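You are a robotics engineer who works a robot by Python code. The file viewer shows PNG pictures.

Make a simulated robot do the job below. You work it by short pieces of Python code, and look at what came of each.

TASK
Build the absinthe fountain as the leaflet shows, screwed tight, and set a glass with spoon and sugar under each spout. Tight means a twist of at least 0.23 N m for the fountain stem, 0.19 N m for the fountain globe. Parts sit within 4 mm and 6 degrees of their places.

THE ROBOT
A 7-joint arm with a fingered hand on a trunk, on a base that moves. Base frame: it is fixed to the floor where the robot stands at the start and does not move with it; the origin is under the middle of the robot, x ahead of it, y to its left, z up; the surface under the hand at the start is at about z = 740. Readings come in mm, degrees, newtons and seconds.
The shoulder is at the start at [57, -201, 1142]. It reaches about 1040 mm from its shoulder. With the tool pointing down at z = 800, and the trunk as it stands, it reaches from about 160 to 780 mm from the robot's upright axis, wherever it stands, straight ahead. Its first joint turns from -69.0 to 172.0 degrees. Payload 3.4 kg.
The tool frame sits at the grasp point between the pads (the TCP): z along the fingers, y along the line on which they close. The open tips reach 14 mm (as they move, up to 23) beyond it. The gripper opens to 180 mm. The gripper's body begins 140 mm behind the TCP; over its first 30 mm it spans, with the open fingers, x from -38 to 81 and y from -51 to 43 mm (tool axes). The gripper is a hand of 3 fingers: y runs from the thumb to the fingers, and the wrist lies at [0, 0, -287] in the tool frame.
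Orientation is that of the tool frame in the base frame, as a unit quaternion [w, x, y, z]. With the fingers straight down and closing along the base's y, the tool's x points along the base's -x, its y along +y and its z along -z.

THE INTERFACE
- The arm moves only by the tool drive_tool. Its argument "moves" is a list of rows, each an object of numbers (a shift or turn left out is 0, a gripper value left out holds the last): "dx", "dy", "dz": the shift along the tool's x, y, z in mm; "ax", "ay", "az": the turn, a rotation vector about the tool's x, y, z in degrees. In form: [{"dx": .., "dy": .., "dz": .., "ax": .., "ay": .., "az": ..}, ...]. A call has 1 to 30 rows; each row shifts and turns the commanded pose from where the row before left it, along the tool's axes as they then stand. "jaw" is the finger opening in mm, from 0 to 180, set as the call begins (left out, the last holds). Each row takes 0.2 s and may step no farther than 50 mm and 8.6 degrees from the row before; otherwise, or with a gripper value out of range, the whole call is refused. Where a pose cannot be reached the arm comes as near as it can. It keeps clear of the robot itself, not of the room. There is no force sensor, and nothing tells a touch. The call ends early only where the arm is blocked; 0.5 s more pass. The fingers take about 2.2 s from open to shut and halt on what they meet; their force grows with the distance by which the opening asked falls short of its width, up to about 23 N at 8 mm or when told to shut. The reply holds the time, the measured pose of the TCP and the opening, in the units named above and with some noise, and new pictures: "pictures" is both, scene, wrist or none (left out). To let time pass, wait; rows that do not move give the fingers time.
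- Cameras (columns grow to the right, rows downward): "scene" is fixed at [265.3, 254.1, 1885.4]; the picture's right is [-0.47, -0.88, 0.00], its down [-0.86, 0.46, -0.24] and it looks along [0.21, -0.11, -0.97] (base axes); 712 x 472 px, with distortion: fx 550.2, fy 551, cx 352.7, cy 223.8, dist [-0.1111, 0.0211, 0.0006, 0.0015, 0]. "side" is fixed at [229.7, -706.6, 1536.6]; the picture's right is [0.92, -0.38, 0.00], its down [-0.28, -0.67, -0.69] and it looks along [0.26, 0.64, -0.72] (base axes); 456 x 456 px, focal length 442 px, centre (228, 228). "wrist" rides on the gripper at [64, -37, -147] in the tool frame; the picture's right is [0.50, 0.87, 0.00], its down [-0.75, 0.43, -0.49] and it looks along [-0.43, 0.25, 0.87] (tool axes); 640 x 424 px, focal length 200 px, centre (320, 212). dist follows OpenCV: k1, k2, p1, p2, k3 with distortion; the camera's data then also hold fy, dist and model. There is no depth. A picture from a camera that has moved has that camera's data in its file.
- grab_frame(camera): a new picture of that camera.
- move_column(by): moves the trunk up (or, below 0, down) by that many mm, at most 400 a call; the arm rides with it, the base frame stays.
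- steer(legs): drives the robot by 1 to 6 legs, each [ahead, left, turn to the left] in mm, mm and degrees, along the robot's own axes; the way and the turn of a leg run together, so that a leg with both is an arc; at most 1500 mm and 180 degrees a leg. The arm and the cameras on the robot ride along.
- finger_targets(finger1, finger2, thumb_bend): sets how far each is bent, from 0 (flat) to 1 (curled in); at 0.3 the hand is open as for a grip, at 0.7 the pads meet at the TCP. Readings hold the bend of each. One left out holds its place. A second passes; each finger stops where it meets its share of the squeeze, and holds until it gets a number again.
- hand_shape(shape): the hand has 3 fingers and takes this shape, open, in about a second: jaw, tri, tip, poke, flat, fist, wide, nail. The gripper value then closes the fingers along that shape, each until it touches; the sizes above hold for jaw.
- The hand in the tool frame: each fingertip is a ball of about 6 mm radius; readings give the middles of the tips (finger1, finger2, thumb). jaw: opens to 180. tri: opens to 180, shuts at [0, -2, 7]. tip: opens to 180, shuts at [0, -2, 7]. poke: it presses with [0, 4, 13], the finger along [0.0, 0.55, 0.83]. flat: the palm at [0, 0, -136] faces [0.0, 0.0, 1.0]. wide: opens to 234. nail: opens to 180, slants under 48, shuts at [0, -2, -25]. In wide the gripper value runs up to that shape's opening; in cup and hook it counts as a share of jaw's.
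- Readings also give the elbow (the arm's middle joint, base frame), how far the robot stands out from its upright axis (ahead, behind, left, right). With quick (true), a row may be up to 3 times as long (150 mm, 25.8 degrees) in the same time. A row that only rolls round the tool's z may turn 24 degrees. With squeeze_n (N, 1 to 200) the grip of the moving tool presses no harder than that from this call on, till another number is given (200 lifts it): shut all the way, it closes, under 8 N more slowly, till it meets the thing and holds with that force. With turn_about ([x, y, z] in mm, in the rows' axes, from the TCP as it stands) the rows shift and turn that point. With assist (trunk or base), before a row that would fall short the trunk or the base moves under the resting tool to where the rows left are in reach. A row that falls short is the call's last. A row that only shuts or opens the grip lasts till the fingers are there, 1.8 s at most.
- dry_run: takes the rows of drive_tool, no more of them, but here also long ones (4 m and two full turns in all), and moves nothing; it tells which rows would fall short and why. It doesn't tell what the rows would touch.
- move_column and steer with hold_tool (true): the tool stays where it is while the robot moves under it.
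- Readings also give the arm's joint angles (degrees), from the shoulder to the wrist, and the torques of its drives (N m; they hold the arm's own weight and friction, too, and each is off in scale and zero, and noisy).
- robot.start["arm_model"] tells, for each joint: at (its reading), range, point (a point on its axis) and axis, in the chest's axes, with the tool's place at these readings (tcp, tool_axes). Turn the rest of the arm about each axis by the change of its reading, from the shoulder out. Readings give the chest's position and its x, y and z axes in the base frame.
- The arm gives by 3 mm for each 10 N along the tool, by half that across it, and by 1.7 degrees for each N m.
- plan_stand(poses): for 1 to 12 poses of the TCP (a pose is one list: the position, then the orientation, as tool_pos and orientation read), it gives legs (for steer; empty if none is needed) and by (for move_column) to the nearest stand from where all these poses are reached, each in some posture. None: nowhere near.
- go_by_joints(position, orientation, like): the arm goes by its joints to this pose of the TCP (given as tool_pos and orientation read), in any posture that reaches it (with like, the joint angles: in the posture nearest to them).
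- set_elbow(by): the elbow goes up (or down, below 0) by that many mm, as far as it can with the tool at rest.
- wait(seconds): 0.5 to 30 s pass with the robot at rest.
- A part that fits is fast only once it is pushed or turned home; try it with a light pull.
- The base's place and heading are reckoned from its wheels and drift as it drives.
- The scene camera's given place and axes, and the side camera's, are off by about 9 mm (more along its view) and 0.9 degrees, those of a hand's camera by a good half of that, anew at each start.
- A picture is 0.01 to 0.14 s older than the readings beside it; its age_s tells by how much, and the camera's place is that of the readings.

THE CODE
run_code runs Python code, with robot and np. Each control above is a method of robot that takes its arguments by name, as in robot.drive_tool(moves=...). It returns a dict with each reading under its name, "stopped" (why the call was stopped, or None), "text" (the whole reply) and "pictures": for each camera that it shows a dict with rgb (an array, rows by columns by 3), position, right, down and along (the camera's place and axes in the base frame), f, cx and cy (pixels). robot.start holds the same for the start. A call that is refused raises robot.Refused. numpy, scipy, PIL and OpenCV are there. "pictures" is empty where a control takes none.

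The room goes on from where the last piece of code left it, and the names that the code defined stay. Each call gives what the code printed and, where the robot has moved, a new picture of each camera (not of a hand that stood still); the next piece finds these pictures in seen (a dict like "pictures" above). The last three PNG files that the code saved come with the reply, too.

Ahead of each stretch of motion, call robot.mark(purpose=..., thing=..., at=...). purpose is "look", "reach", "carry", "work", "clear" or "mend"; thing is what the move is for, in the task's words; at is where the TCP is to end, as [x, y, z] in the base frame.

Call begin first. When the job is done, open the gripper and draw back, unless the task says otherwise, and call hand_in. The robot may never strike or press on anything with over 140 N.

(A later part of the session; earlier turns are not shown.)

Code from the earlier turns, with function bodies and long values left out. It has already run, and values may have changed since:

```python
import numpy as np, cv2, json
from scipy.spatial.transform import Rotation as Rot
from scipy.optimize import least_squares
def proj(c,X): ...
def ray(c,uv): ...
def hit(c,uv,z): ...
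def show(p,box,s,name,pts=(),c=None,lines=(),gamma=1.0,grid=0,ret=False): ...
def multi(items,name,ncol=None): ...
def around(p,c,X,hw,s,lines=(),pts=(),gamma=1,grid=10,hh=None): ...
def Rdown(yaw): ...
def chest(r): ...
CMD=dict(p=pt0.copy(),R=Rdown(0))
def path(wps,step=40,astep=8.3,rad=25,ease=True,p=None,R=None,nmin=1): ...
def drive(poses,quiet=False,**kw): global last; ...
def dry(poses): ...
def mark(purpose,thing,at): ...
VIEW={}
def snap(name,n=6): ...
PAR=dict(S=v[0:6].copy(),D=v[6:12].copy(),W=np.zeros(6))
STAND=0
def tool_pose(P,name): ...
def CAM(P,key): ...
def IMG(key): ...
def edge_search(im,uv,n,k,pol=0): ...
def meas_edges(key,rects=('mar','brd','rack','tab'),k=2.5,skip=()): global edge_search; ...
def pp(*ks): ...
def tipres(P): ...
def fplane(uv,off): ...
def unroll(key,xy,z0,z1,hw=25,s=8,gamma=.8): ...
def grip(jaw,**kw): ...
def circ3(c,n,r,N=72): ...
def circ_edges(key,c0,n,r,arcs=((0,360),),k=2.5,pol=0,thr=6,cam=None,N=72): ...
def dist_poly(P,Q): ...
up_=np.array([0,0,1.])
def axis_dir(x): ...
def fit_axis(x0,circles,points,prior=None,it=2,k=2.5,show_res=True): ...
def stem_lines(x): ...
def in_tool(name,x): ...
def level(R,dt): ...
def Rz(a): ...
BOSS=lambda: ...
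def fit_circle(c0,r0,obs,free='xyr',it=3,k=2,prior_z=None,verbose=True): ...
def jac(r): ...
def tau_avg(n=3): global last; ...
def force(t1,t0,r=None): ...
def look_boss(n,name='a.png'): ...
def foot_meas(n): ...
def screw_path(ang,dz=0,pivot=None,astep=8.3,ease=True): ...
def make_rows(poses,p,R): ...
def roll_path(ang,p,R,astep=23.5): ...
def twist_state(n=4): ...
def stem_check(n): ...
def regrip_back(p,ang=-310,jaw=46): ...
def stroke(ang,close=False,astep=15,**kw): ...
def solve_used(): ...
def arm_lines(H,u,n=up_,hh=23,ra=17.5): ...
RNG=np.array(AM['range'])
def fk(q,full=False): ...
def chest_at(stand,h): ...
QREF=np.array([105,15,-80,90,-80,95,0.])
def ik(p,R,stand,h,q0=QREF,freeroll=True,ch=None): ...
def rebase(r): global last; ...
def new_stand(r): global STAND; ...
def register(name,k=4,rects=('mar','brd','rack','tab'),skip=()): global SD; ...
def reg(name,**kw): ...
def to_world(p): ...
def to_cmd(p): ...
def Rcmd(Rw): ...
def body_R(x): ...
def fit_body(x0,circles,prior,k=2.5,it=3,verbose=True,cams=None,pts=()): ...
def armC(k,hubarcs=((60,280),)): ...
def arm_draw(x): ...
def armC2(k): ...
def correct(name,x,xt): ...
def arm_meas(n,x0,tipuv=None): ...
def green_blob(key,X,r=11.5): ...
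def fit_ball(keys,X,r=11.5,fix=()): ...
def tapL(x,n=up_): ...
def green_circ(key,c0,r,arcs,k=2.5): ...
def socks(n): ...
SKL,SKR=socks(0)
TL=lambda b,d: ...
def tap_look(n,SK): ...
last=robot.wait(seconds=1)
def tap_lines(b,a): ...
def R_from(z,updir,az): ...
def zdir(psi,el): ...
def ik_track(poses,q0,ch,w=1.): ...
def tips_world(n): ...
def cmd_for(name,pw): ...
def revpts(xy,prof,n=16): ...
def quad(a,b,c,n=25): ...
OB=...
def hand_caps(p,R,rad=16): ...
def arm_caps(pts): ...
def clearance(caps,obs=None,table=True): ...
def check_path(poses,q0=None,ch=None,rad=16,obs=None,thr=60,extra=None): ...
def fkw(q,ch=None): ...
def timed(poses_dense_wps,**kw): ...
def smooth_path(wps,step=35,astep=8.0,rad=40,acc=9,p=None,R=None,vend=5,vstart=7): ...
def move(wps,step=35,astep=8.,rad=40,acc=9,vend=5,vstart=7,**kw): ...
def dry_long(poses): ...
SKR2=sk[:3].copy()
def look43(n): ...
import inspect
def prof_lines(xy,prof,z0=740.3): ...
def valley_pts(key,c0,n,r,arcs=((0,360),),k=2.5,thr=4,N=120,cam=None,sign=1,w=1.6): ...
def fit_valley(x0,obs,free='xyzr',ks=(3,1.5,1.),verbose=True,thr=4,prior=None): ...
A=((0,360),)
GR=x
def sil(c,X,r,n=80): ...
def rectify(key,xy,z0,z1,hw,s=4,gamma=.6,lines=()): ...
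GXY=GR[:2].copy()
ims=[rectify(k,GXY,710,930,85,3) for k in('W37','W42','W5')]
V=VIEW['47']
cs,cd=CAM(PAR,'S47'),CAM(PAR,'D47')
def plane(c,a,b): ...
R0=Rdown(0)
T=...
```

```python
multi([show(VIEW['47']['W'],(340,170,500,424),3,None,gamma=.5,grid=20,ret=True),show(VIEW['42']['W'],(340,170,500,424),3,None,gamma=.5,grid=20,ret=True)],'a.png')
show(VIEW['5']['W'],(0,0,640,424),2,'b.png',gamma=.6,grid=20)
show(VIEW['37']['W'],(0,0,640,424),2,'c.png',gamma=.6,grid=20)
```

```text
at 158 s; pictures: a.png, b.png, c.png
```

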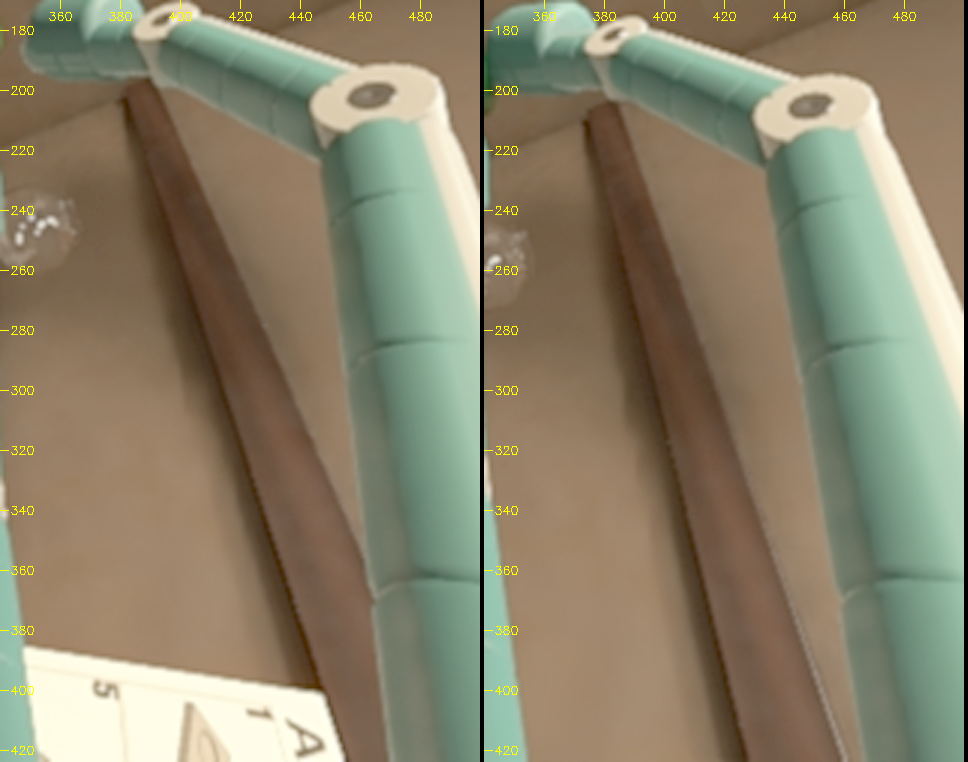

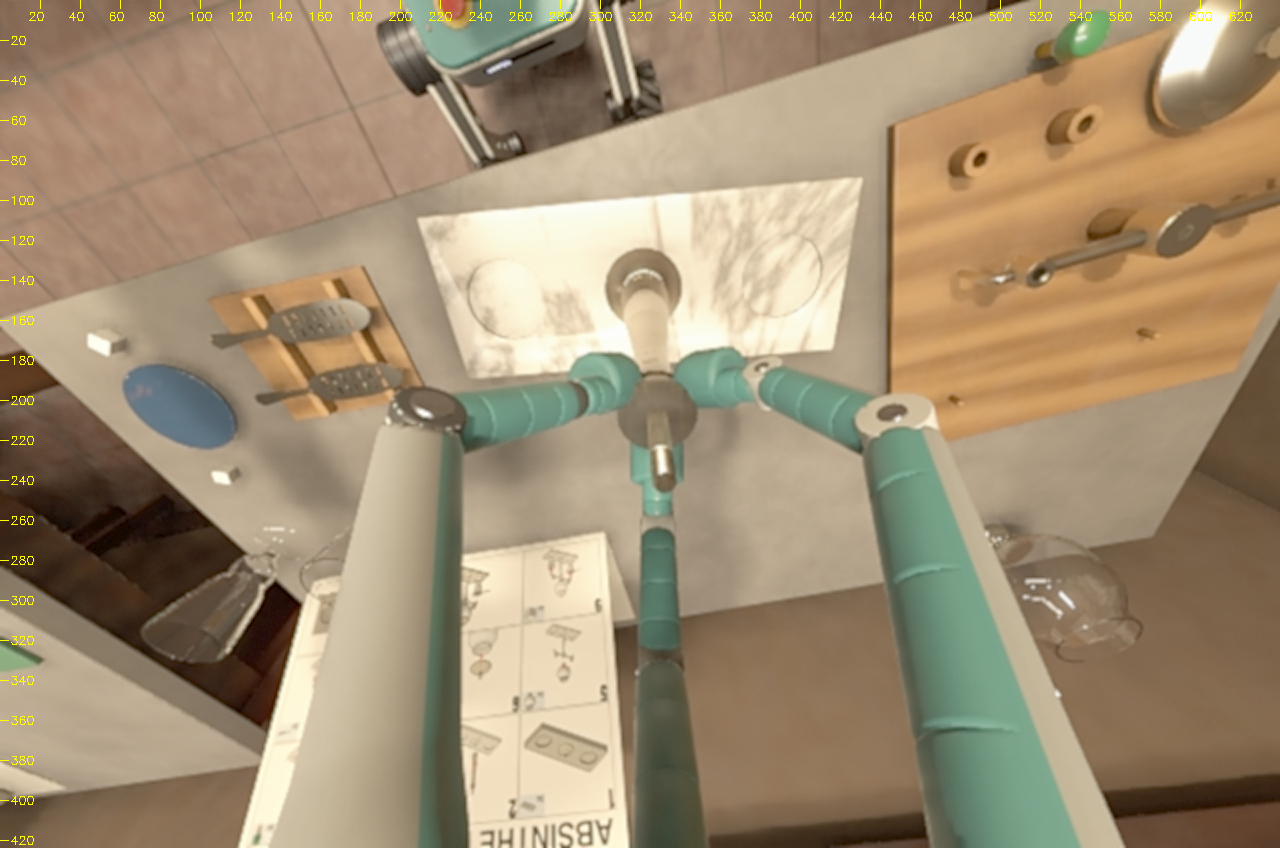

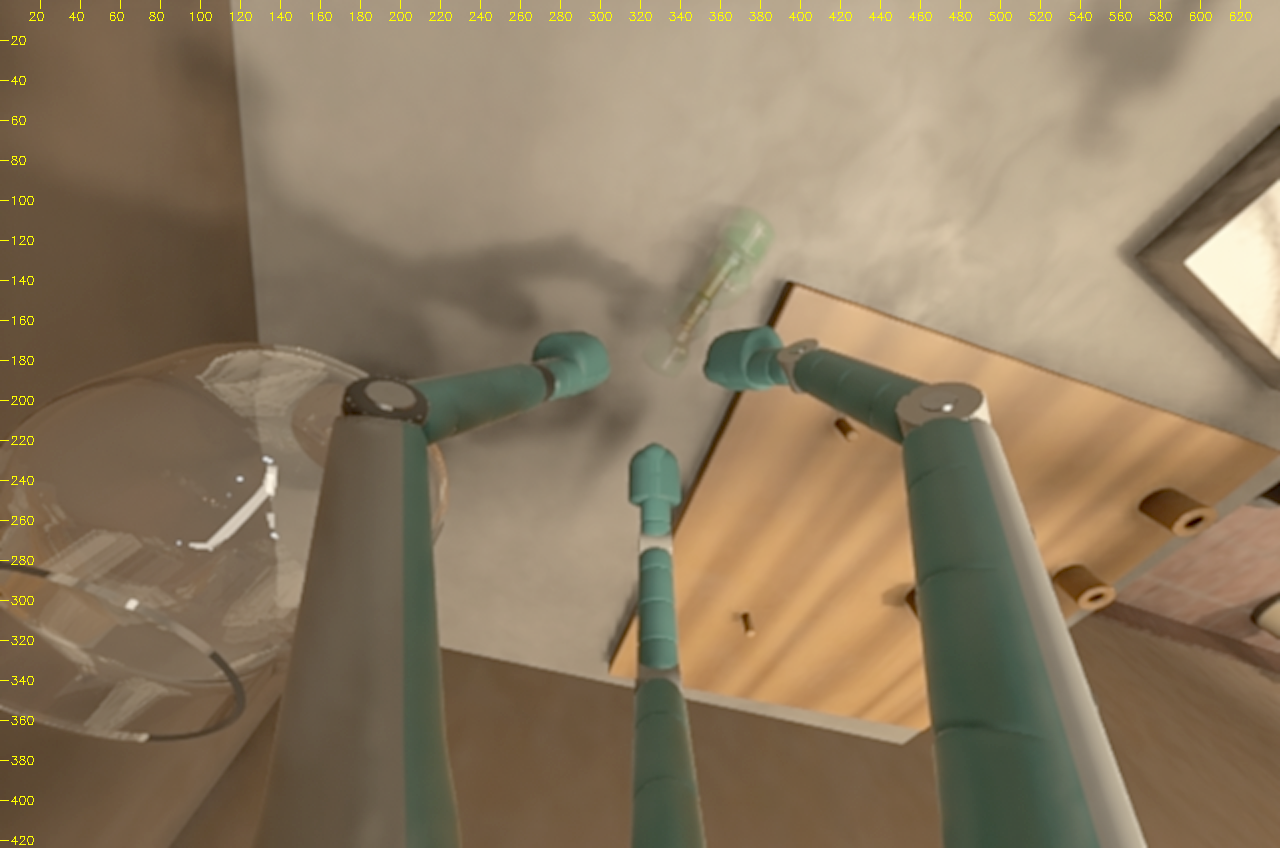

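```python
def fit_line(obs):
    def res(y):
        d=np.array([np.sin(np.radians(y[2])),np.cos(np.radians(y[2])),0]); P=np.array([y[0],431,y[1]]); r=[]
        for k,uv in obs:
            c=CAM(PAR,k); n=np.cross(P-c['t'],d); n/=np.linalg.norm(n); r.append(ray(c,uv)@n*c['fx'])
        return np.array(r)
    s=least_squares(res,[950,1070,4]); print(s.x,np.round(s.fun,1)); return s.x
ft=fit_line([('S47',(2,79.5)),('S47',(196,1)),('D47',(303,1)),('D47',(455,130)),('W47',(394.5,210)),('W47',(460,352)),('W42',(385.5,210)),('W42',(460,420))])
fb=fit_line([('S47',(2,103)),('S47',(240,10)),('D47',(300,27)),('D47',(455,165)),('W47',(381.5,204)),('W47',(445,398)),('W42',(374,211)),('W42',(428,423))])
wt=fit_line([('S47',(1,70)),('S47',(160,2)),('D47',(309,1)),('D47',(455,120)),('W42',(386,210)),('W42',(461.5,420))])
ims=[]
def rl(y): d=np.array([np.sin(np.radians(y[2])),np.cos(np.radians(y[2])),0]); return np.array([[y[0],431,y[1]]+d*t for t in np.linspace(-600,450,30)])
V=VIEW['47']
multi([show(V['S'],(0,0,260,180),3,None,c=cs,lines=[rl(ft),rl(fb),rl(wt)],gamma=.5,grid=20,ret=True),show(V['D'],(240,0,456,180),3,None,c=cd,lines=[rl(ft),rl(fb),rl(wt)],gamma=.5,grid=20,ret=True)],'a.png')
```

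```text
[ 970.17 1057.9     4.3 ] [-1.  -0.3  2.9 -0.1 -2.2  0.4 -0.7  0.5]
[967.29 997.37   4.21] [ 0.6 -1.1  0.1  0.7 -0.7 -0.3 -0.7  0.8]
[ 990.96 1059.28    3.96] [-1.4  1.   2.  -0.8 -0.8  0.2]
at 158 s; pictures: a.png
```

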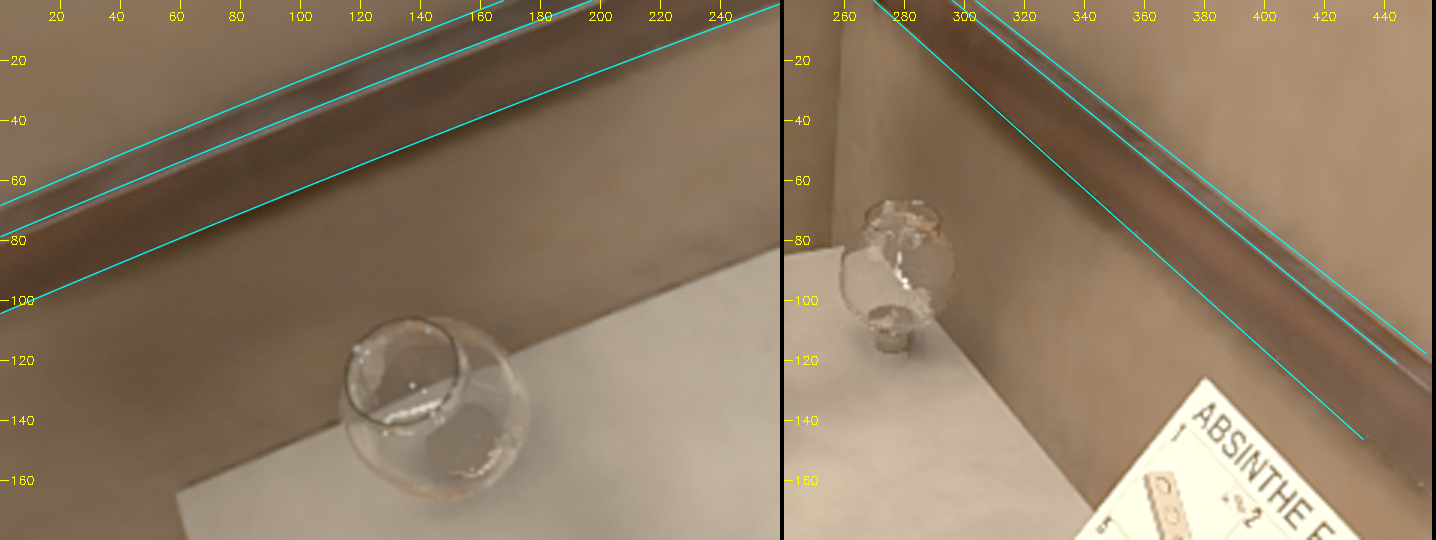

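```python
mark('reach','fountain globe',[885,431,831])
r=robot.move_column(by=100); rebase(r); print(r['stopped'])
if not r['stopped']:
    r=robot.steer(legs=[[86.6,176.9,22]]); print(r['stopped']); new_stand(r); rebase(r)
    reg('48')
```

```text
t 160.0 pos [401.5, -60.8, 1115.6] err [0.07 0.85 0.64] rot [-0.07 -0.08  0.04] gap 39.1 stop None
   q [26.7, 102.0, -72.6, 99.4, 0.7, 86.0, 104.1] tau [4.21, 21.15, 6.62, -1.5, 0.75, 0.51, 0.04]
   base [88.8, 285.9, 0.1] chest [91.7, 277.7, 1311.7] elbow [95.2, -297.3, 1360.7] travel [-419.0, 123.0] yaw -12.8 tilt [ 2.05 56.94]
None
None
t 162.4 pos [559.8, 272.3, 1116.0] err [-0.77  0.65 -0.1 ] rot [ 0.08  0.12 -0.04] gap 38.8 stop None
   q [26.8, 102.2, -72.6, 99.4, 0.7, 86.0, 104.2] tau [3.33, 20.45, 5.48, -1.16, 0.56, 0.58, 0.02]
   base [137.9, 470.3, 22.5] chest [146.9, 467.5, 1311.3] elbow [371.8, -63.5, 1363.0] travel [-418.0, 124.0] yaw 9.4 tilt [-19.79  53.41]
48 edges ['mar2', 'mar3', 'brd0', 'brd1', 'brd2', 'brd3', 'tab0', 'tab2', 'tab3'] stand [ 4.38  5.4  -0.4 ] dv [ 0.    0.01  1.23  0.19 -0.01 -0.  ]
 tool [ 563.56  274.11 1117.32] cmd(world) [ 563.55  274.11 1116.1 ] tilt [-19.41  53.57] yaw 9.3
at 162 s; pictures: scene, wrist, side
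```

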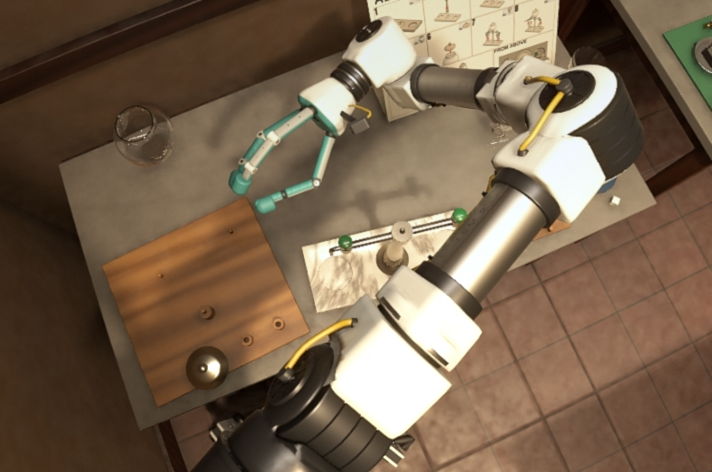

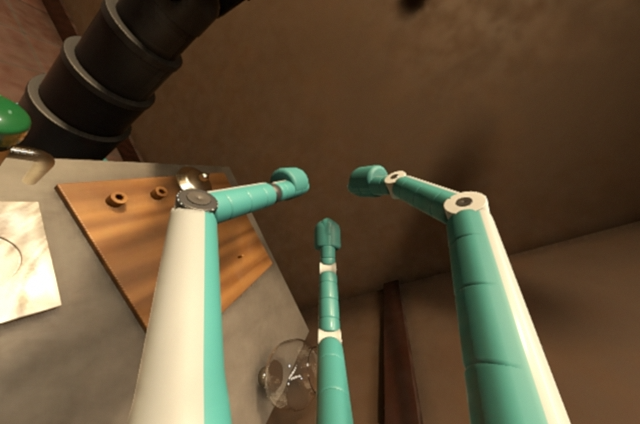

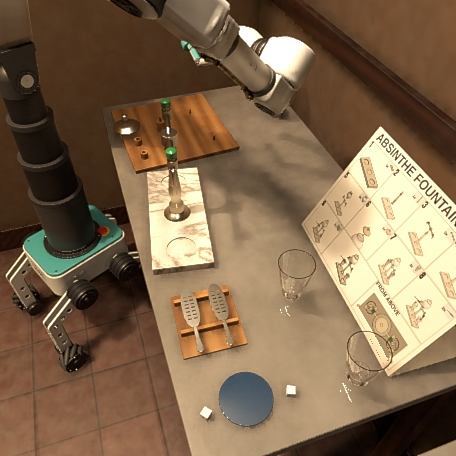

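```python
V=VIEW['48']
ims=[]
for S_ in (SKL,SKR2):
    for k,hw,s in(('S',14,12),('D',14,12)):
        c=CAM(PAR,k+'48'); X=np.r_[S_[:2],1008]
        ims.append(around(V[k],c,X,hw,s,lines=[circ3(np.r_[S_[:2],1020.5],up_,11)],gamma=.8))
multi(ims,'a.png')
ys=np.arange(100,800,15.)
OB['rail']=np.array([[968+.073*(y-431),y,z] for y in ys for z in (997,1012,1027,1042,1058)])
OB['wall']=np.array([[990+.073*(y-431),y,z] for y in ys for z in np.arange(760,1400,20.)])
GLOBEP2=[(18,0),(18,26),(40,39),(56,60),(62,87),(56,113),(40,135),(39.5,150)]
OB['globe']=revpts(GXY,[(r,z+740.3) for r,z in GLOBEP2],24)
print(last["joints allow a turn about the tool's z of"])
for yaw in (-94,26):
    Rg=Rcmd(Rdown(yaw)) 
    ps=smooth_path([(to_cmd([800,405,1020]),Rg),(to_cmd([885,431.5,935]),Rg)],step=38,rad=60)
    print(yaw, np.degrees(Rot.from_matrix(Rg@CMD['R'].T).magnitude()))
    tr=check_path(ps+smooth_path([(to_cmd([885,431.5,831]),Rg)],p=ps[-1][0],R=Rg),rad=82)
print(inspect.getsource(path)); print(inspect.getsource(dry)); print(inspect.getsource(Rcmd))
```

```text
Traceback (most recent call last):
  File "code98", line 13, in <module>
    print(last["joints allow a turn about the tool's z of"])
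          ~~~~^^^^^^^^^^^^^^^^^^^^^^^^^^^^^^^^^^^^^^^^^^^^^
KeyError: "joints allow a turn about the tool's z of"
at 162 s; pictures: a.png
```

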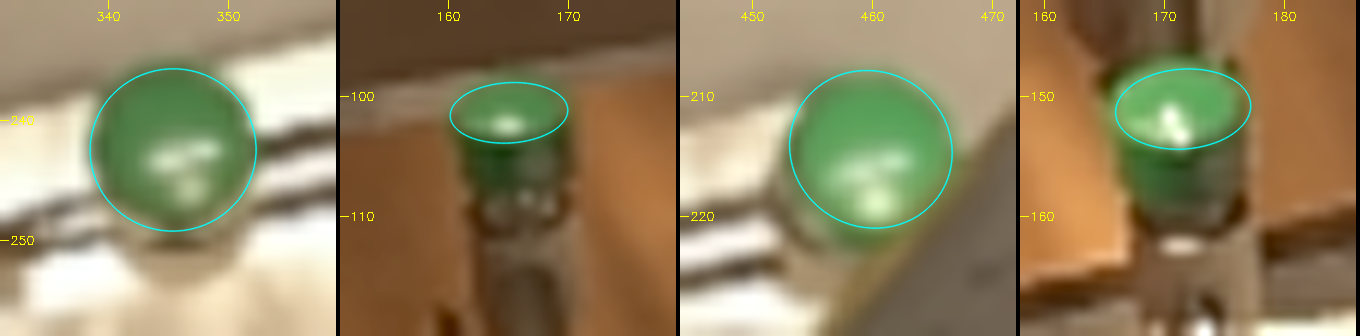

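```python
for yaw in (-94,26):
    Rg=Rcmd(Rdown(yaw)) 
    ps=smooth_path([(to_cmd([800,405,1020]),Rg),(to_cmd([885,431.5,935]),Rg)],step=38,rad=60)
    print(yaw, np.degrees(Rot.from_matrix(Rg@CMD['R'].T).magnitude()))
    tr=check_path(ps+smooth_path([(to_cmd([885,431.5,831]),Rg)],p=ps[-1][0],R=Rg),rad=82)
```

```text
-94 96.55851466865192
n 27 max ik err 129.6 end q [-65. 146.  -1.  82.  -0.  26. 171.] elbow [ 599.  208. 1413.] min elbow z 1338
{'globe': (14, 'tip', 25), 'rail': (31, 'hand', 26), 'wall': (42, 'wrist', 19)}
26 103.0786289930185
n 27 max ik err 0.0 end q [  68.   36.  -75.   44. -104.   79.   94.] elbow [ 599.  226. 1195.] min elbow z 1195
{'globe': (14, 'tip', 25), 'rail': (30, 'wrist', 26), 'wall': (33, 'wrist', 26)}
at 162 s; pictures: none, as the robot has not moved
```

```python
Rg=Rcmd(Rdown(26))
ps=smooth_path([(to_cmd([810,408,1010]),Rg),(to_cmd([884,431,945]),Rg)],step=36,rad=60,acc=7,vend=4)
dry(ps); tr=check_path(ps,rad=84)
mark('reach','fountain globe',to_cmd([885,431.5,831]))
r=drive(ps,jaw=156,squeeze_n=14); print(r['fingertips'],r['elbow'],r['chest position'])
snap('49')['stand']=STAND
V=VIEW['49']; c=CAM(PAR,'W49')
show(V['W'],(0,0,640,424),2,'a.png',c=c,lines=[circ3(GR[:3],up_,GR[3]),sil(c,np.r_[GXY,827],62)],gamma=.7,grid=20)
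print(tool_pose(PAR,'49'))
```

```text
every row is in reach
fingertips at the last pose, as now bent (base frame): [[855.0, 433.0, 939.0], [893.0, 452.0, 939.0], [891.0, 408.0, 939.0]]
n 21 max ik err 0.0 end q [  76.   40.  -74.   53. -103.   89.   98.] elbow [ 606.  202. 1243.] min elbow z 1243
{'globe': (58, 'tip', 19), 'rail': (32, 'fing', 20), 'wall': (34, 'wrist', 20)}
t 167.2 pos [879.6, 431.9, 946.2] err [-0.31  1.14  1.2 ] rot [ 0.06  0.25 -0.05] gap 155.7 stop None
   q [72.5, 39.9, -64.6, 55.6, -109.1, 93.2, 98.1] tau [20.05, 4.6, 6.59, 1.79, 0.73, 0.07, 0.1]
[[72.5, 41.2, 7.2], [-71.6, 42.0, 7.8], [-0.1, -83.9, 7.3]] [604.9, 204.0, 1223.6] [148.4, 470.8, 1313.1]
(array([883.66, 432.14, 945.49]), array([[-0.9 , -0.44, -0.  ],
       [-0.44,  0.9 , -0.  ],
       [ 0.  ,  0.  , -1.  ]]))
at 167 s; pictures: scene, wrist, side, a.png
```

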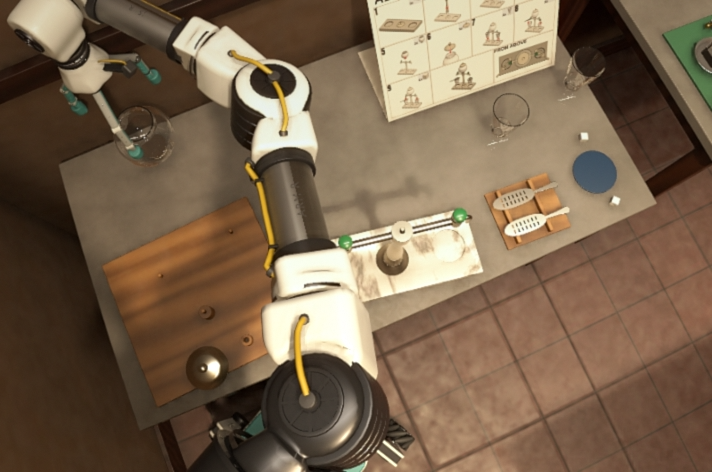

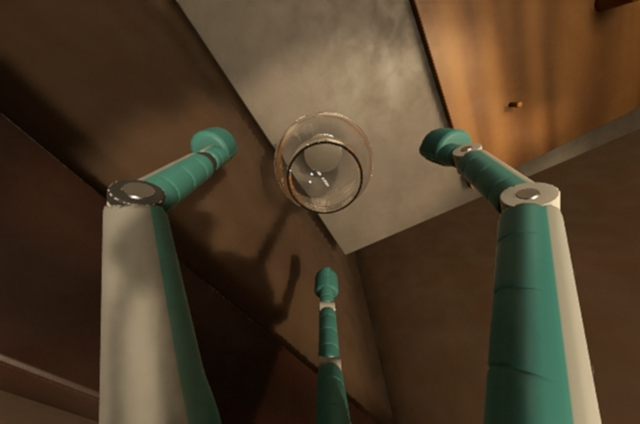

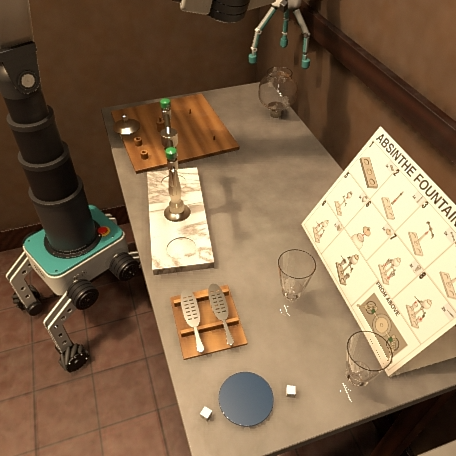

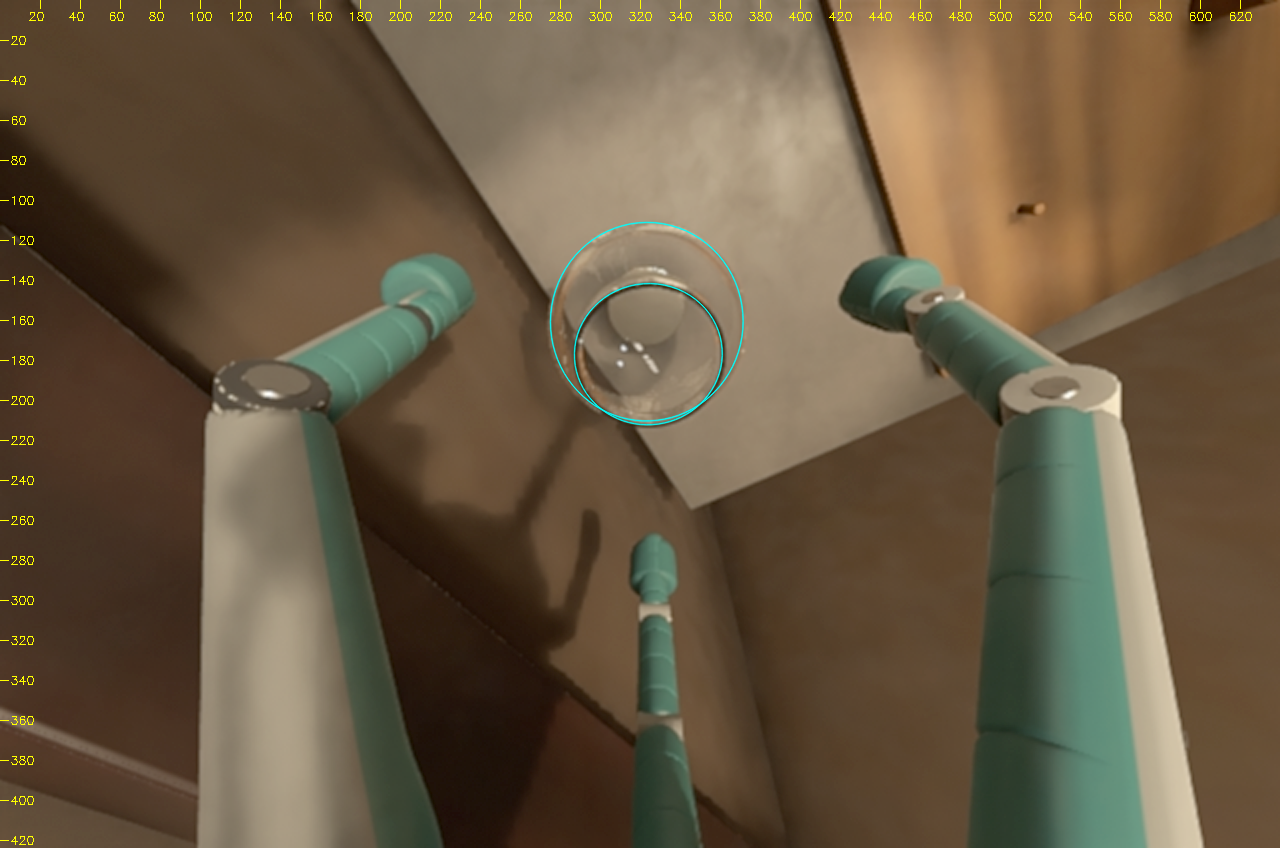

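```python
register('49',rects=('brd','tab'))
x,E=fit_valley(GR,[('W49',A)],free='xyr')
x2,E=fit_valley(GR,[('W49',A),('S48',A),('D48',A,.6),('W25',A),('W32',A),('W48',A)],free='xyzr')
d=fit_circle(np.r_[GXY,777],28,[('W49',((0,200),(340,360)),0),('W25',((30,200),),0),('W32',((30,200),),0),('S48',((150,330),),0)],'xyzr')
c=CAM(PAR,'W49')
multi([around(VIEW['49']['W'],c,np.r_[GXY,850],60,7,gamma=.7),around(VIEW['49']['W'],c,np.r_[GXY,850],60,7,gamma=.7,lines=[circ3(x[:3],up_,x[3]),circ3(d[:3],up_,d[3]),sil(c,np.r_[GXY,827],62)])],'a.png')
show(VIEW['49']['W'],(0,0,640,424),2,'b.png',c=c,lines=[rl(fb)[15:],rl(ft)[17:]],gamma=.5,grid=20)
```

```text
49 edges ['brd2', 'brd3', 'tab2', 'tab3'] stand [ 4.1   4.68 -0.32] dv [-0.04 -0.15 -0.3  -0.02 -0.01  0.08]
 tool [883.4  432.28 945.19] cmd(world) [883.78 431.28 945.  ] tilt [-0.27 -0.03] yaw 26.1
[884.68 432.53 890.46  38.51] sd [0.04 0.05 0.03] [('W49', 116, 0.0, 0.11)]
[884.85 432.08 890.63  38.46] sd [0.06 0.06 0.08 0.03] [('W49', 116, -0.0, 0.31), ('S48', 115, 0.03, 0.26), ('D48', 1, -0.3, 0.0), ('W25', 72, -0.03, 0.32), ('W32', 52, -0.08, 0.37), ('W48', 40, 0.15, 0.33)]
[885.05 431.36 774.31  28.78] sd [0.19 0.17 0.25 0.13] [(36, 0.22, 0.39), (33, -0.27, 0.21), (31, 0.17, 0.42), (25, 0.03, 0.48)]
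at 167 s; pictures: a.png, b.png
```

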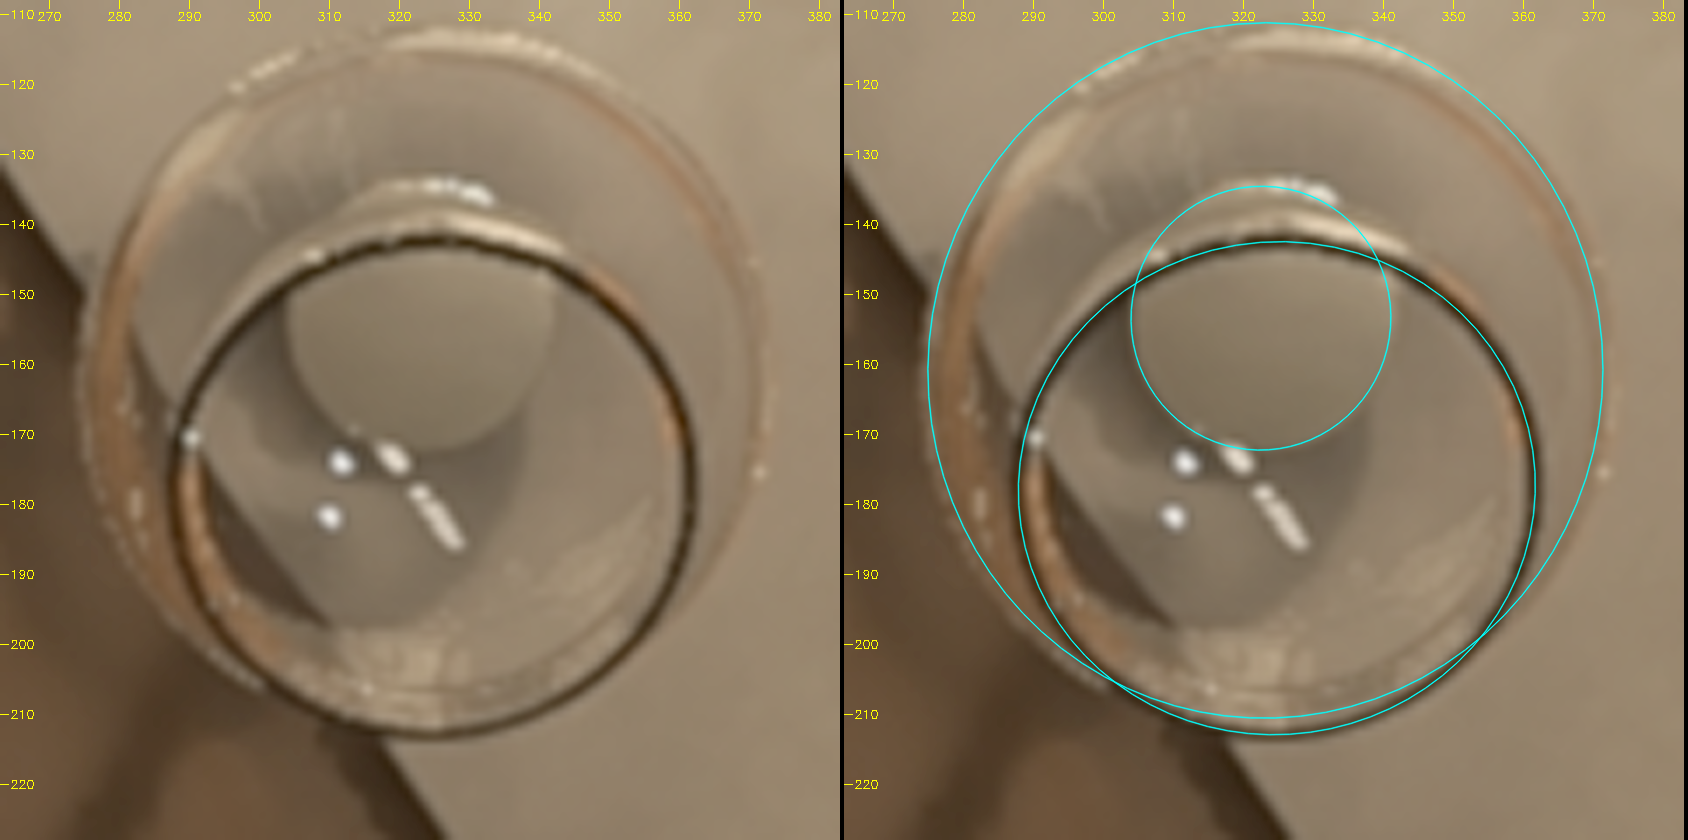

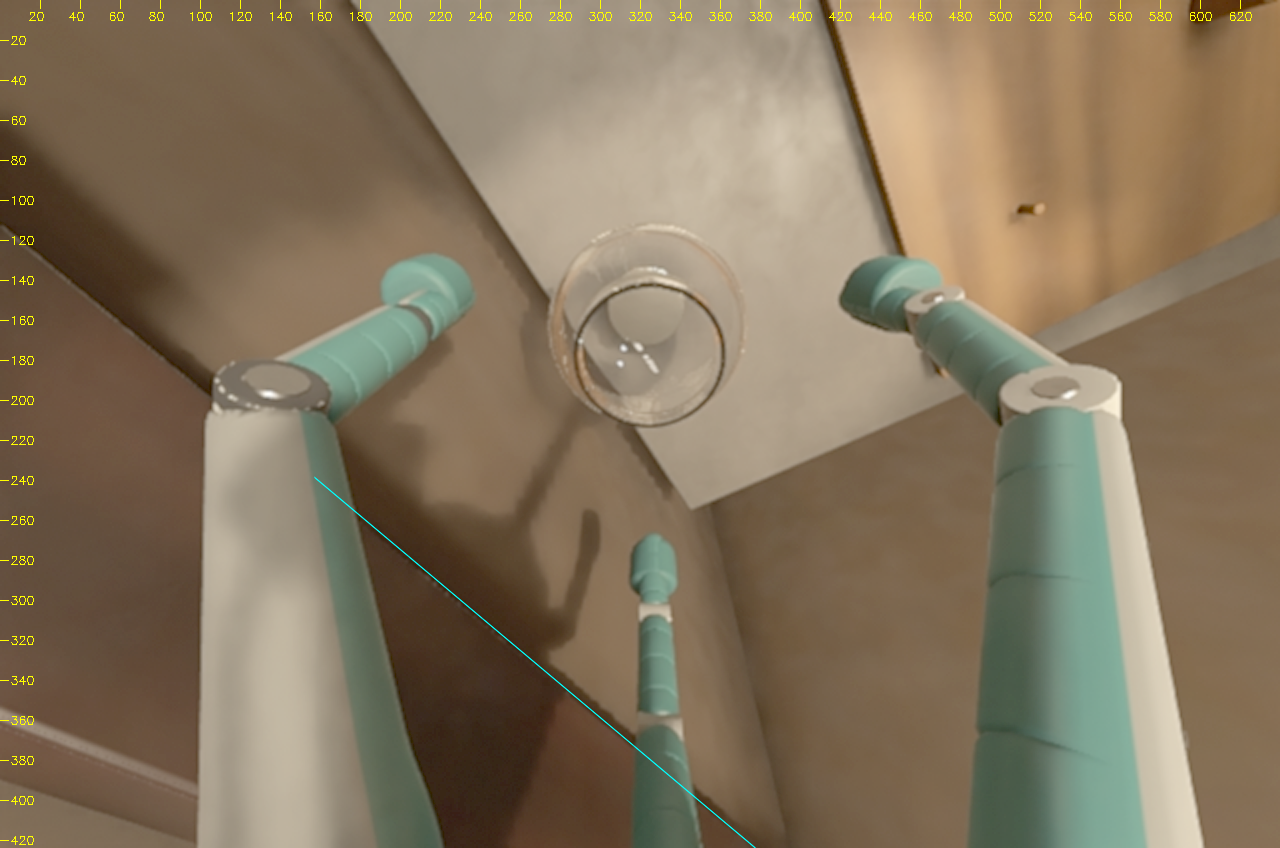

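```python
pt=cmd_for('49',[884.7,432.5,832.5]); print(pt)
ps=smooth_path([(pt,None)],step=22,acc=6,vend=3,vstart=6); tr=check_path(ps,rad=84)
r=drive(ps,jaw=146); print(r['fingertips'],r['elbow'])
reg('50',rects=('brd','tab'))
x,E=fit_valley(x,[('W50',A)],free='xyr',ks=(5,2,1.5))
c=CAM(PAR,'W50')
show(VIEW['50']['W'],(140,20,500,400),3,'a.png',c=c,lines=[circ3(x[:3],up_,x[3]),circ3(d[:3],up_,d[3]),sil(c,np.r_[x[:2],827],62.5)],gamma=.7,grid=20)
```

```text
[881.21 430.99 832.31]
n 9 max ik err 0.0 end q [  66.   36.  -68.   45. -109.   81.   93.] elbow [ 596.  227. 1185.] min elbow z 1185
{'globe': (16, 'tip', 7), 'rail': (31, 'hand', 8), 'wall': (33, 'wrist', 8)}
t 169.4 pos [882.1, 431.9, 833.2] err [0.89 0.91 0.89] rot [ 0.06  0.25 -0.05] gap 146.6 stop None
   q [65.3, 35.9, -65.8, 46.9, -110.8, 82.4, 94.2] tau [20.19, 4.24, 5.28, 1.67, 0.79, 0.06, -0.01]
[[68.9, 40.1, 6.7], [-68.8, 40.8, 8.2], [0.9, -80.3, 6.8]] [596.7, 224.7, 1186.2]
50 edges ['brd2', 'brd3', 'tab2', 'tab3'] stand [ 4.06  4.14 -0.32] dv [-0.09 -0.69 -0.05 -0.11 -0.05  0.04]
 tool [886.15 431.29 833.36] cmd(world) [885.04 431.01 832.31] tilt [-0.27  0.01] yaw 26.0
[885.14 432.15 890.46  38.03] sd [0.05 0.05 0.03] [('W50', 71, 0.01, 0.18)]
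at 169 s; pictures: scene, wrist, side, a.png
```

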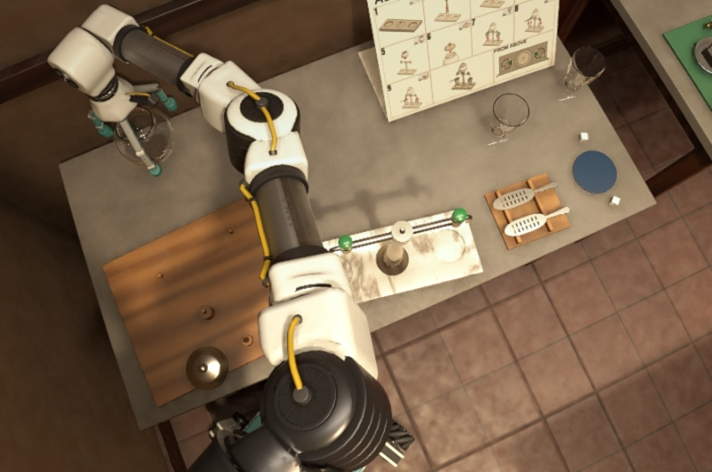

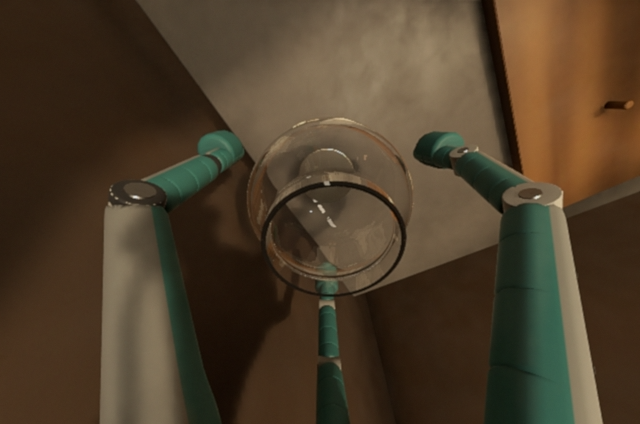

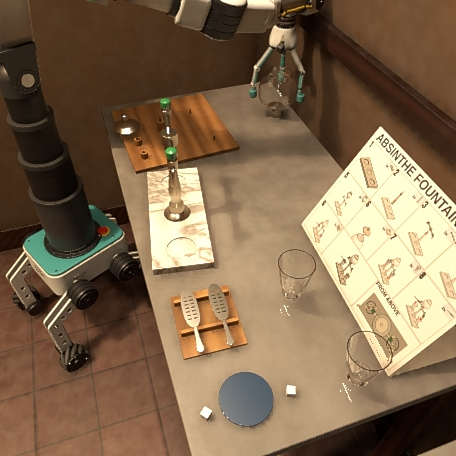

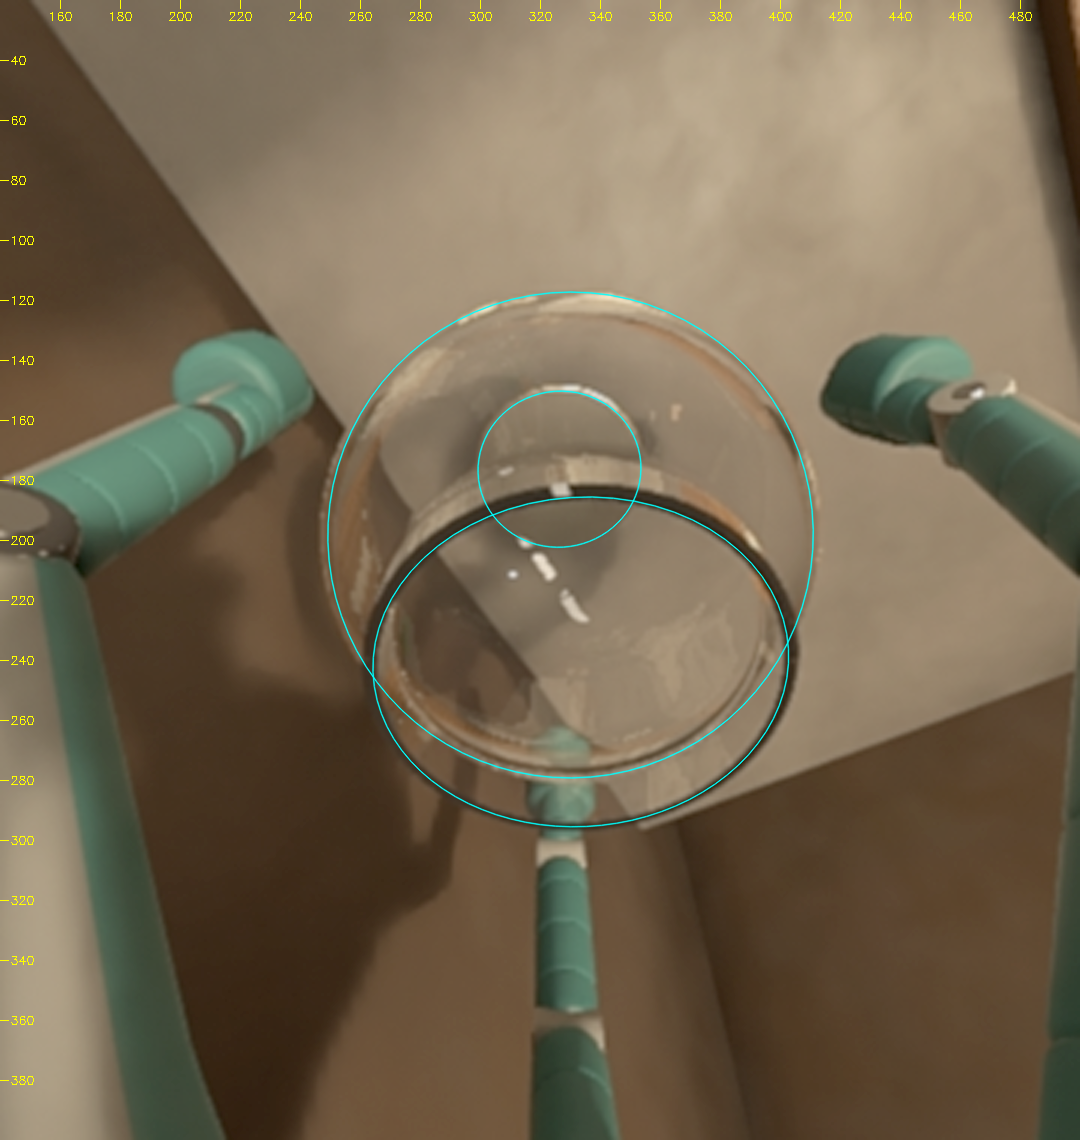

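```python
ro=fit_circle(np.r_[x[:2],890.5],39.8,[('W50',A,1)],'xyr',k=3)
ri=fit_circle(np.r_[x[:2],890.5],37.3,[('W50',A,-1)],'xyr',k=3)
dd=fit_circle(np.r_[x[:2],775.],28.8,[('W50',((200,340),),0)],'xy',k=2)
def sil_fit(key,X,r,arcs,k=2.5,pol=0,free_r=True):
    c=CAM(PAR,key); y=np.r_[X,r]
    for kk in (k,1.5):
        v=y[:3]-c['t']; D=np.linalg.norm(v); v/=D
        e=circ_edges(key,y[:3]-v*y[3]**2/D,v,y[3]*np.sqrt(1-y[3]**2/D/D),arcs,k=kk,pol=pol,thr=3)
        s=least_squares(lambda u:np.r_[dist_poly(e,proj(c,sil(c,u[:3],u[3],144)))/.4,(u[:2]-X[:2])/.3],y,loss='soft_l1'); y=s.x
    print(y,len(e),np.std(s.fun)*.4); return y
sp=sil_fit('W50',np.r_[ro[:2],827],63.5,((160,380),))
tau0=tau_avg(1)
c=CAM(PAR,'W50')
show(VIEW['50']['W'],(230,100,430,310),5,'a.png',c=c,lines=[circ3(ro[:3],up_,ro[3]),circ3(dd[:3],up_,dd[3]),sil(c,sp[:3],sp[3])],gamma=.7,grid=20)
p50=tool_pose(PAR,'50')[0]; dlt=np.r_[ro[:2]-p50[:2],0]; print(dlt)
r=drive([(CMD['p']+dlt*.8,CMD['R'])]*2,jaw=134)
r=grip(0,squeeze_n=14)
reg('51',rects=('brd','tab'))
```

```text
[884.89 431.66 890.5   39.72] sd [0.04 0.03 0.03] [(66, -0.0, 0.16)]
[884.89 431.78 890.5   37.17] sd [0.03 0.03 0.02] [(72, 0.0, 0.13)]
[883.56 429.74 775.    28.8 ] sd [0.09 0.08] [(27, 0.03, 0.18)]
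[885.35 431.51 831.43  62.16] 36 0.6867037761979882
[-1.25  0.37  0.  ]
t 170.4 pos [880.7, 431.2, 834.0] err [ 0.49 -0.09  1.69] rot [ 0.06  0.25 -0.05] gap 131.8 stop None
   q [65.2, 36.0, -65.8, 47.2, -110.8, 82.4, 94.3] tau [20.52, 4.91, 6.45, 2.26, 0.83, 0.2, 0.14]
t 171.6 pos [881.0, 430.7, 834.2] err [ 0.79 -0.59  1.89] rot [-0.05  0.22 -0.05] gap 114.1 stop None
   q [65.2, 36.0, -65.8, 47.2, -110.8, 82.4, 94.4] tau [20.87, 4.45, 6.1, 2.02, 1.19, 0.1, 0.0]
   [[56.1, 33.5, 6.6], [-56.0, 33.1, 7.7], [-0.2, -63.0, 7.3]] [0.44, 0.44, 0.46]
51 edges ['brd2', 'brd3', 'tab2', 'tab3'] stand [ 4.22  4.2  -0.33] dv [ 0.33 -0.12 -0.3  -0.06 -0.01 -0.02]
 tool [885.44 430.57 833.16] cmd(world) [884.19 431.17 832.31] tilt [-0.21  0.01] yaw 26.0
at 172 s; pictures: scene, wrist, side, a.png
```

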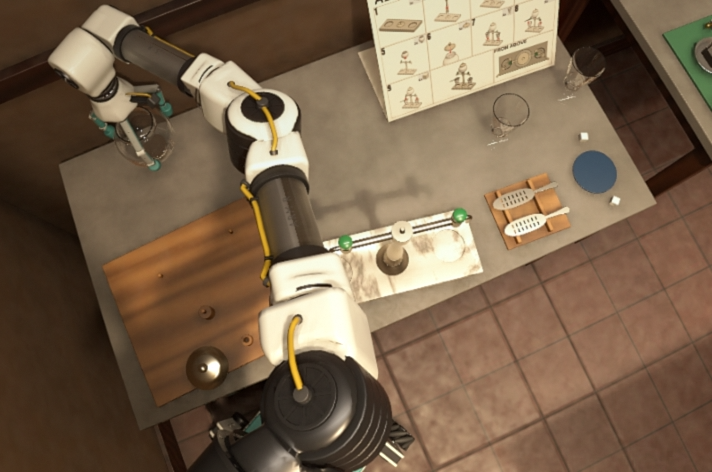

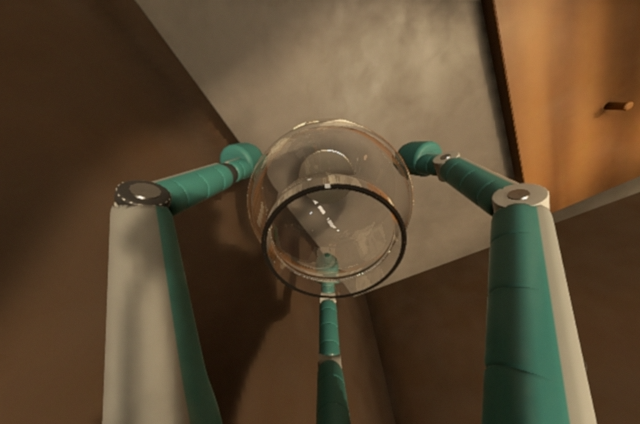

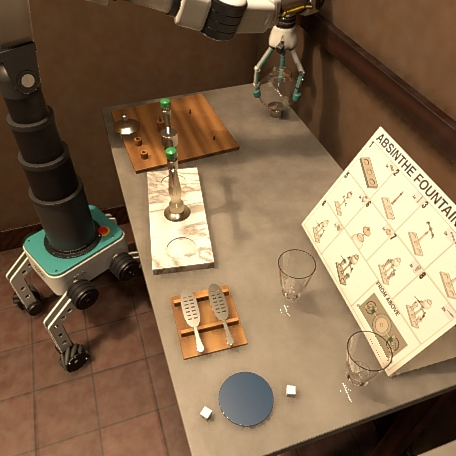

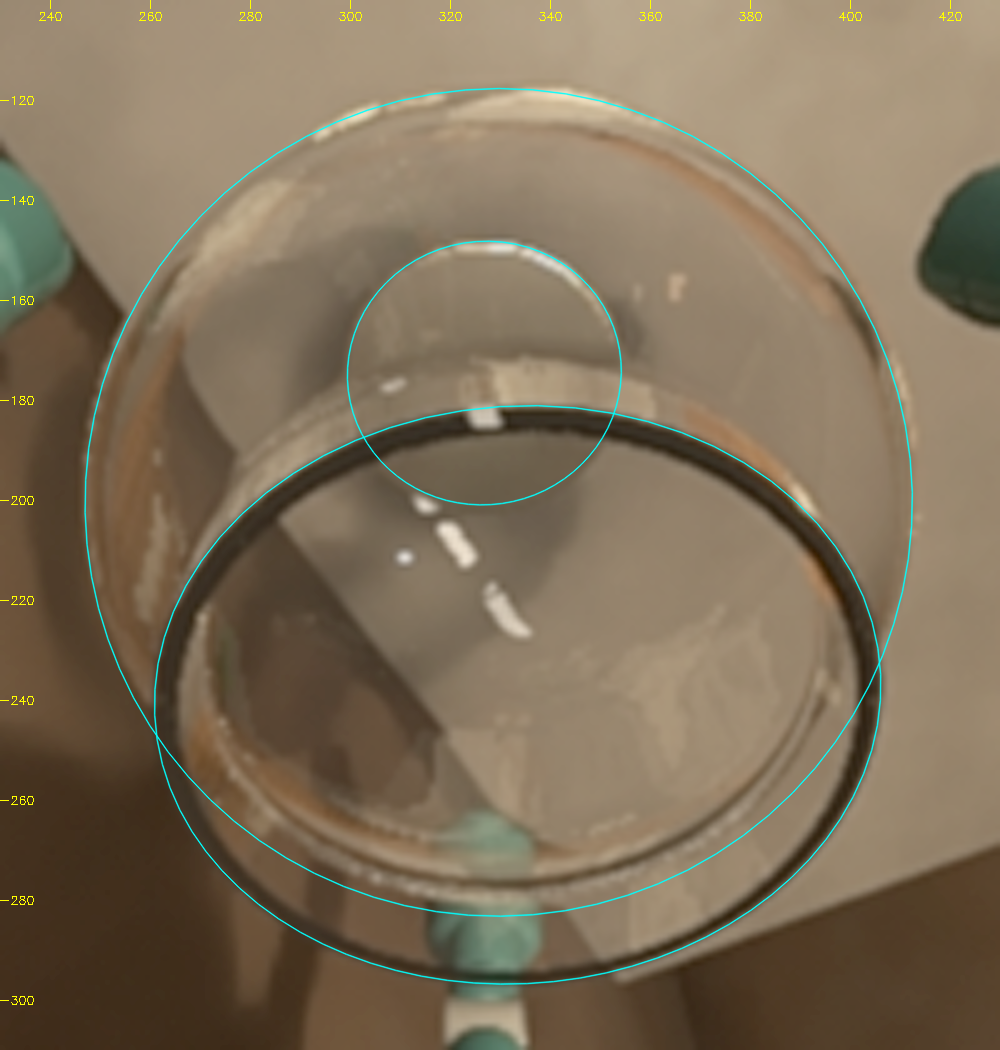

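```python
def globe_fit(name,x0=None,verbose=True):
    p,R=tool_pose(PAR,name); key='W'+name
    if x0 is None: x0=np.r_[p+R@GT[0],(R@GT[1])[:2]*57.3,0]
    circ=[(key,(0,0,150.2),39.72,A,1),(key,(0,0,150.2),37.17,A,-1)]
    x=fit_body(x0,circ,[10,10,10,5,5,.1],k=2.5,verbose=verbose)
    o=R.T@(x[:3]-p); d=R.T@axis_dir(x)
    if verbose: print(' in tool: foot',o,'axis',d[:2]*57.3,'rim',o+150.2*d,'ctr',o+90*d)
    return x,(o,d)
p,R=tool_pose(PAR,'50'); GT=(R.T@(np.r_[ro[:2],740.3]-p),R.T@up_); print(GT)
_=globe_fit('50'); x51,GT=globe_fit('51')
mark('carry','fountain globe',to_cmd([427.8,86.5,1094]))
r=move([(CMD['p']+[-4,-1,30],None)],step=12,acc=4,vstart=3)
reg('52',rects=('brd','tab')); x52,GT=globe_fit('52'); print(last['fingertips'],force(last['joint torques'],tau0))
```

```text
(array([ 0.56,  0.74, 93.07]), array([ 0.,  0., -1.]))
fit [884.73 431.4  740.4    0.06   0.07   0.  ] sd [0.36 0.41 0.1  0.14 0.15 0.1 ] [(43, 0.0, 0.14), (48, -0.01, 0.15)]
 in tool: foot [ 0.82  0.57 92.97] axis [0.15 0.18] rim [  1.22   1.04 -57.23] ctr [1.06 0.85 2.97]
fit [884.84 431.23 740.53  -0.14   0.32   0.  ] sd [0.36 0.43 0.11 0.14 0.15 0.1 ] [(43, -0.0, 0.2), (48, -0.01, 0.19)]
 in tool: foot [-0.05  0.69 92.63] axis [0.17 0.45] rim [  0.4    1.87 -57.56] ctr [0.22 1.4  2.63]
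t 173.7 pos [876.6, 432.0, 863.6] err [0.39 1.71 1.29] rot [ 0.06  0.25 -0.05] gap 114.3 stop None
   q [66.6, 38.4, -65.6, 52.2, -110.2, 85.5, 96.7] tau [22.59, 5.77, 7.89, 2.22, 1.29, 0.16, -0.02]
52 edges ['brd2', 'brd3', 'tab2', 'tab3'] stand [ 4.13  4.1  -0.32] dv [-0.26 -0.02 -0.43 -0.08  0.03  0.02]
 tool [879.96 430.73 863.35] cmd(world) [880.1  430.21 862.31] tilt [-0.17 -0.01] yaw 26.1
fit [880.07 431.33 770.14  -0.32   0.39   0.  ] sd [0.37 0.44 0.11 0.15 0.16 0.1 ] [(43, 0.01, 0.24), (47, -0.03, 0.19)]
 in tool: foot [-0.61  0.38 93.21] axis [0.28 0.56] rim [  0.11   1.84 -56.98] ctr [-0.18  1.25  3.22]
[[55.5, 32.8, 8.1], [-56.0, 33.1, 7.7], [-0.2, -63.0, 7.3]] [ 0.42  0.14 -5.81]
at 174 s; pictures: scene, wrist, side
```

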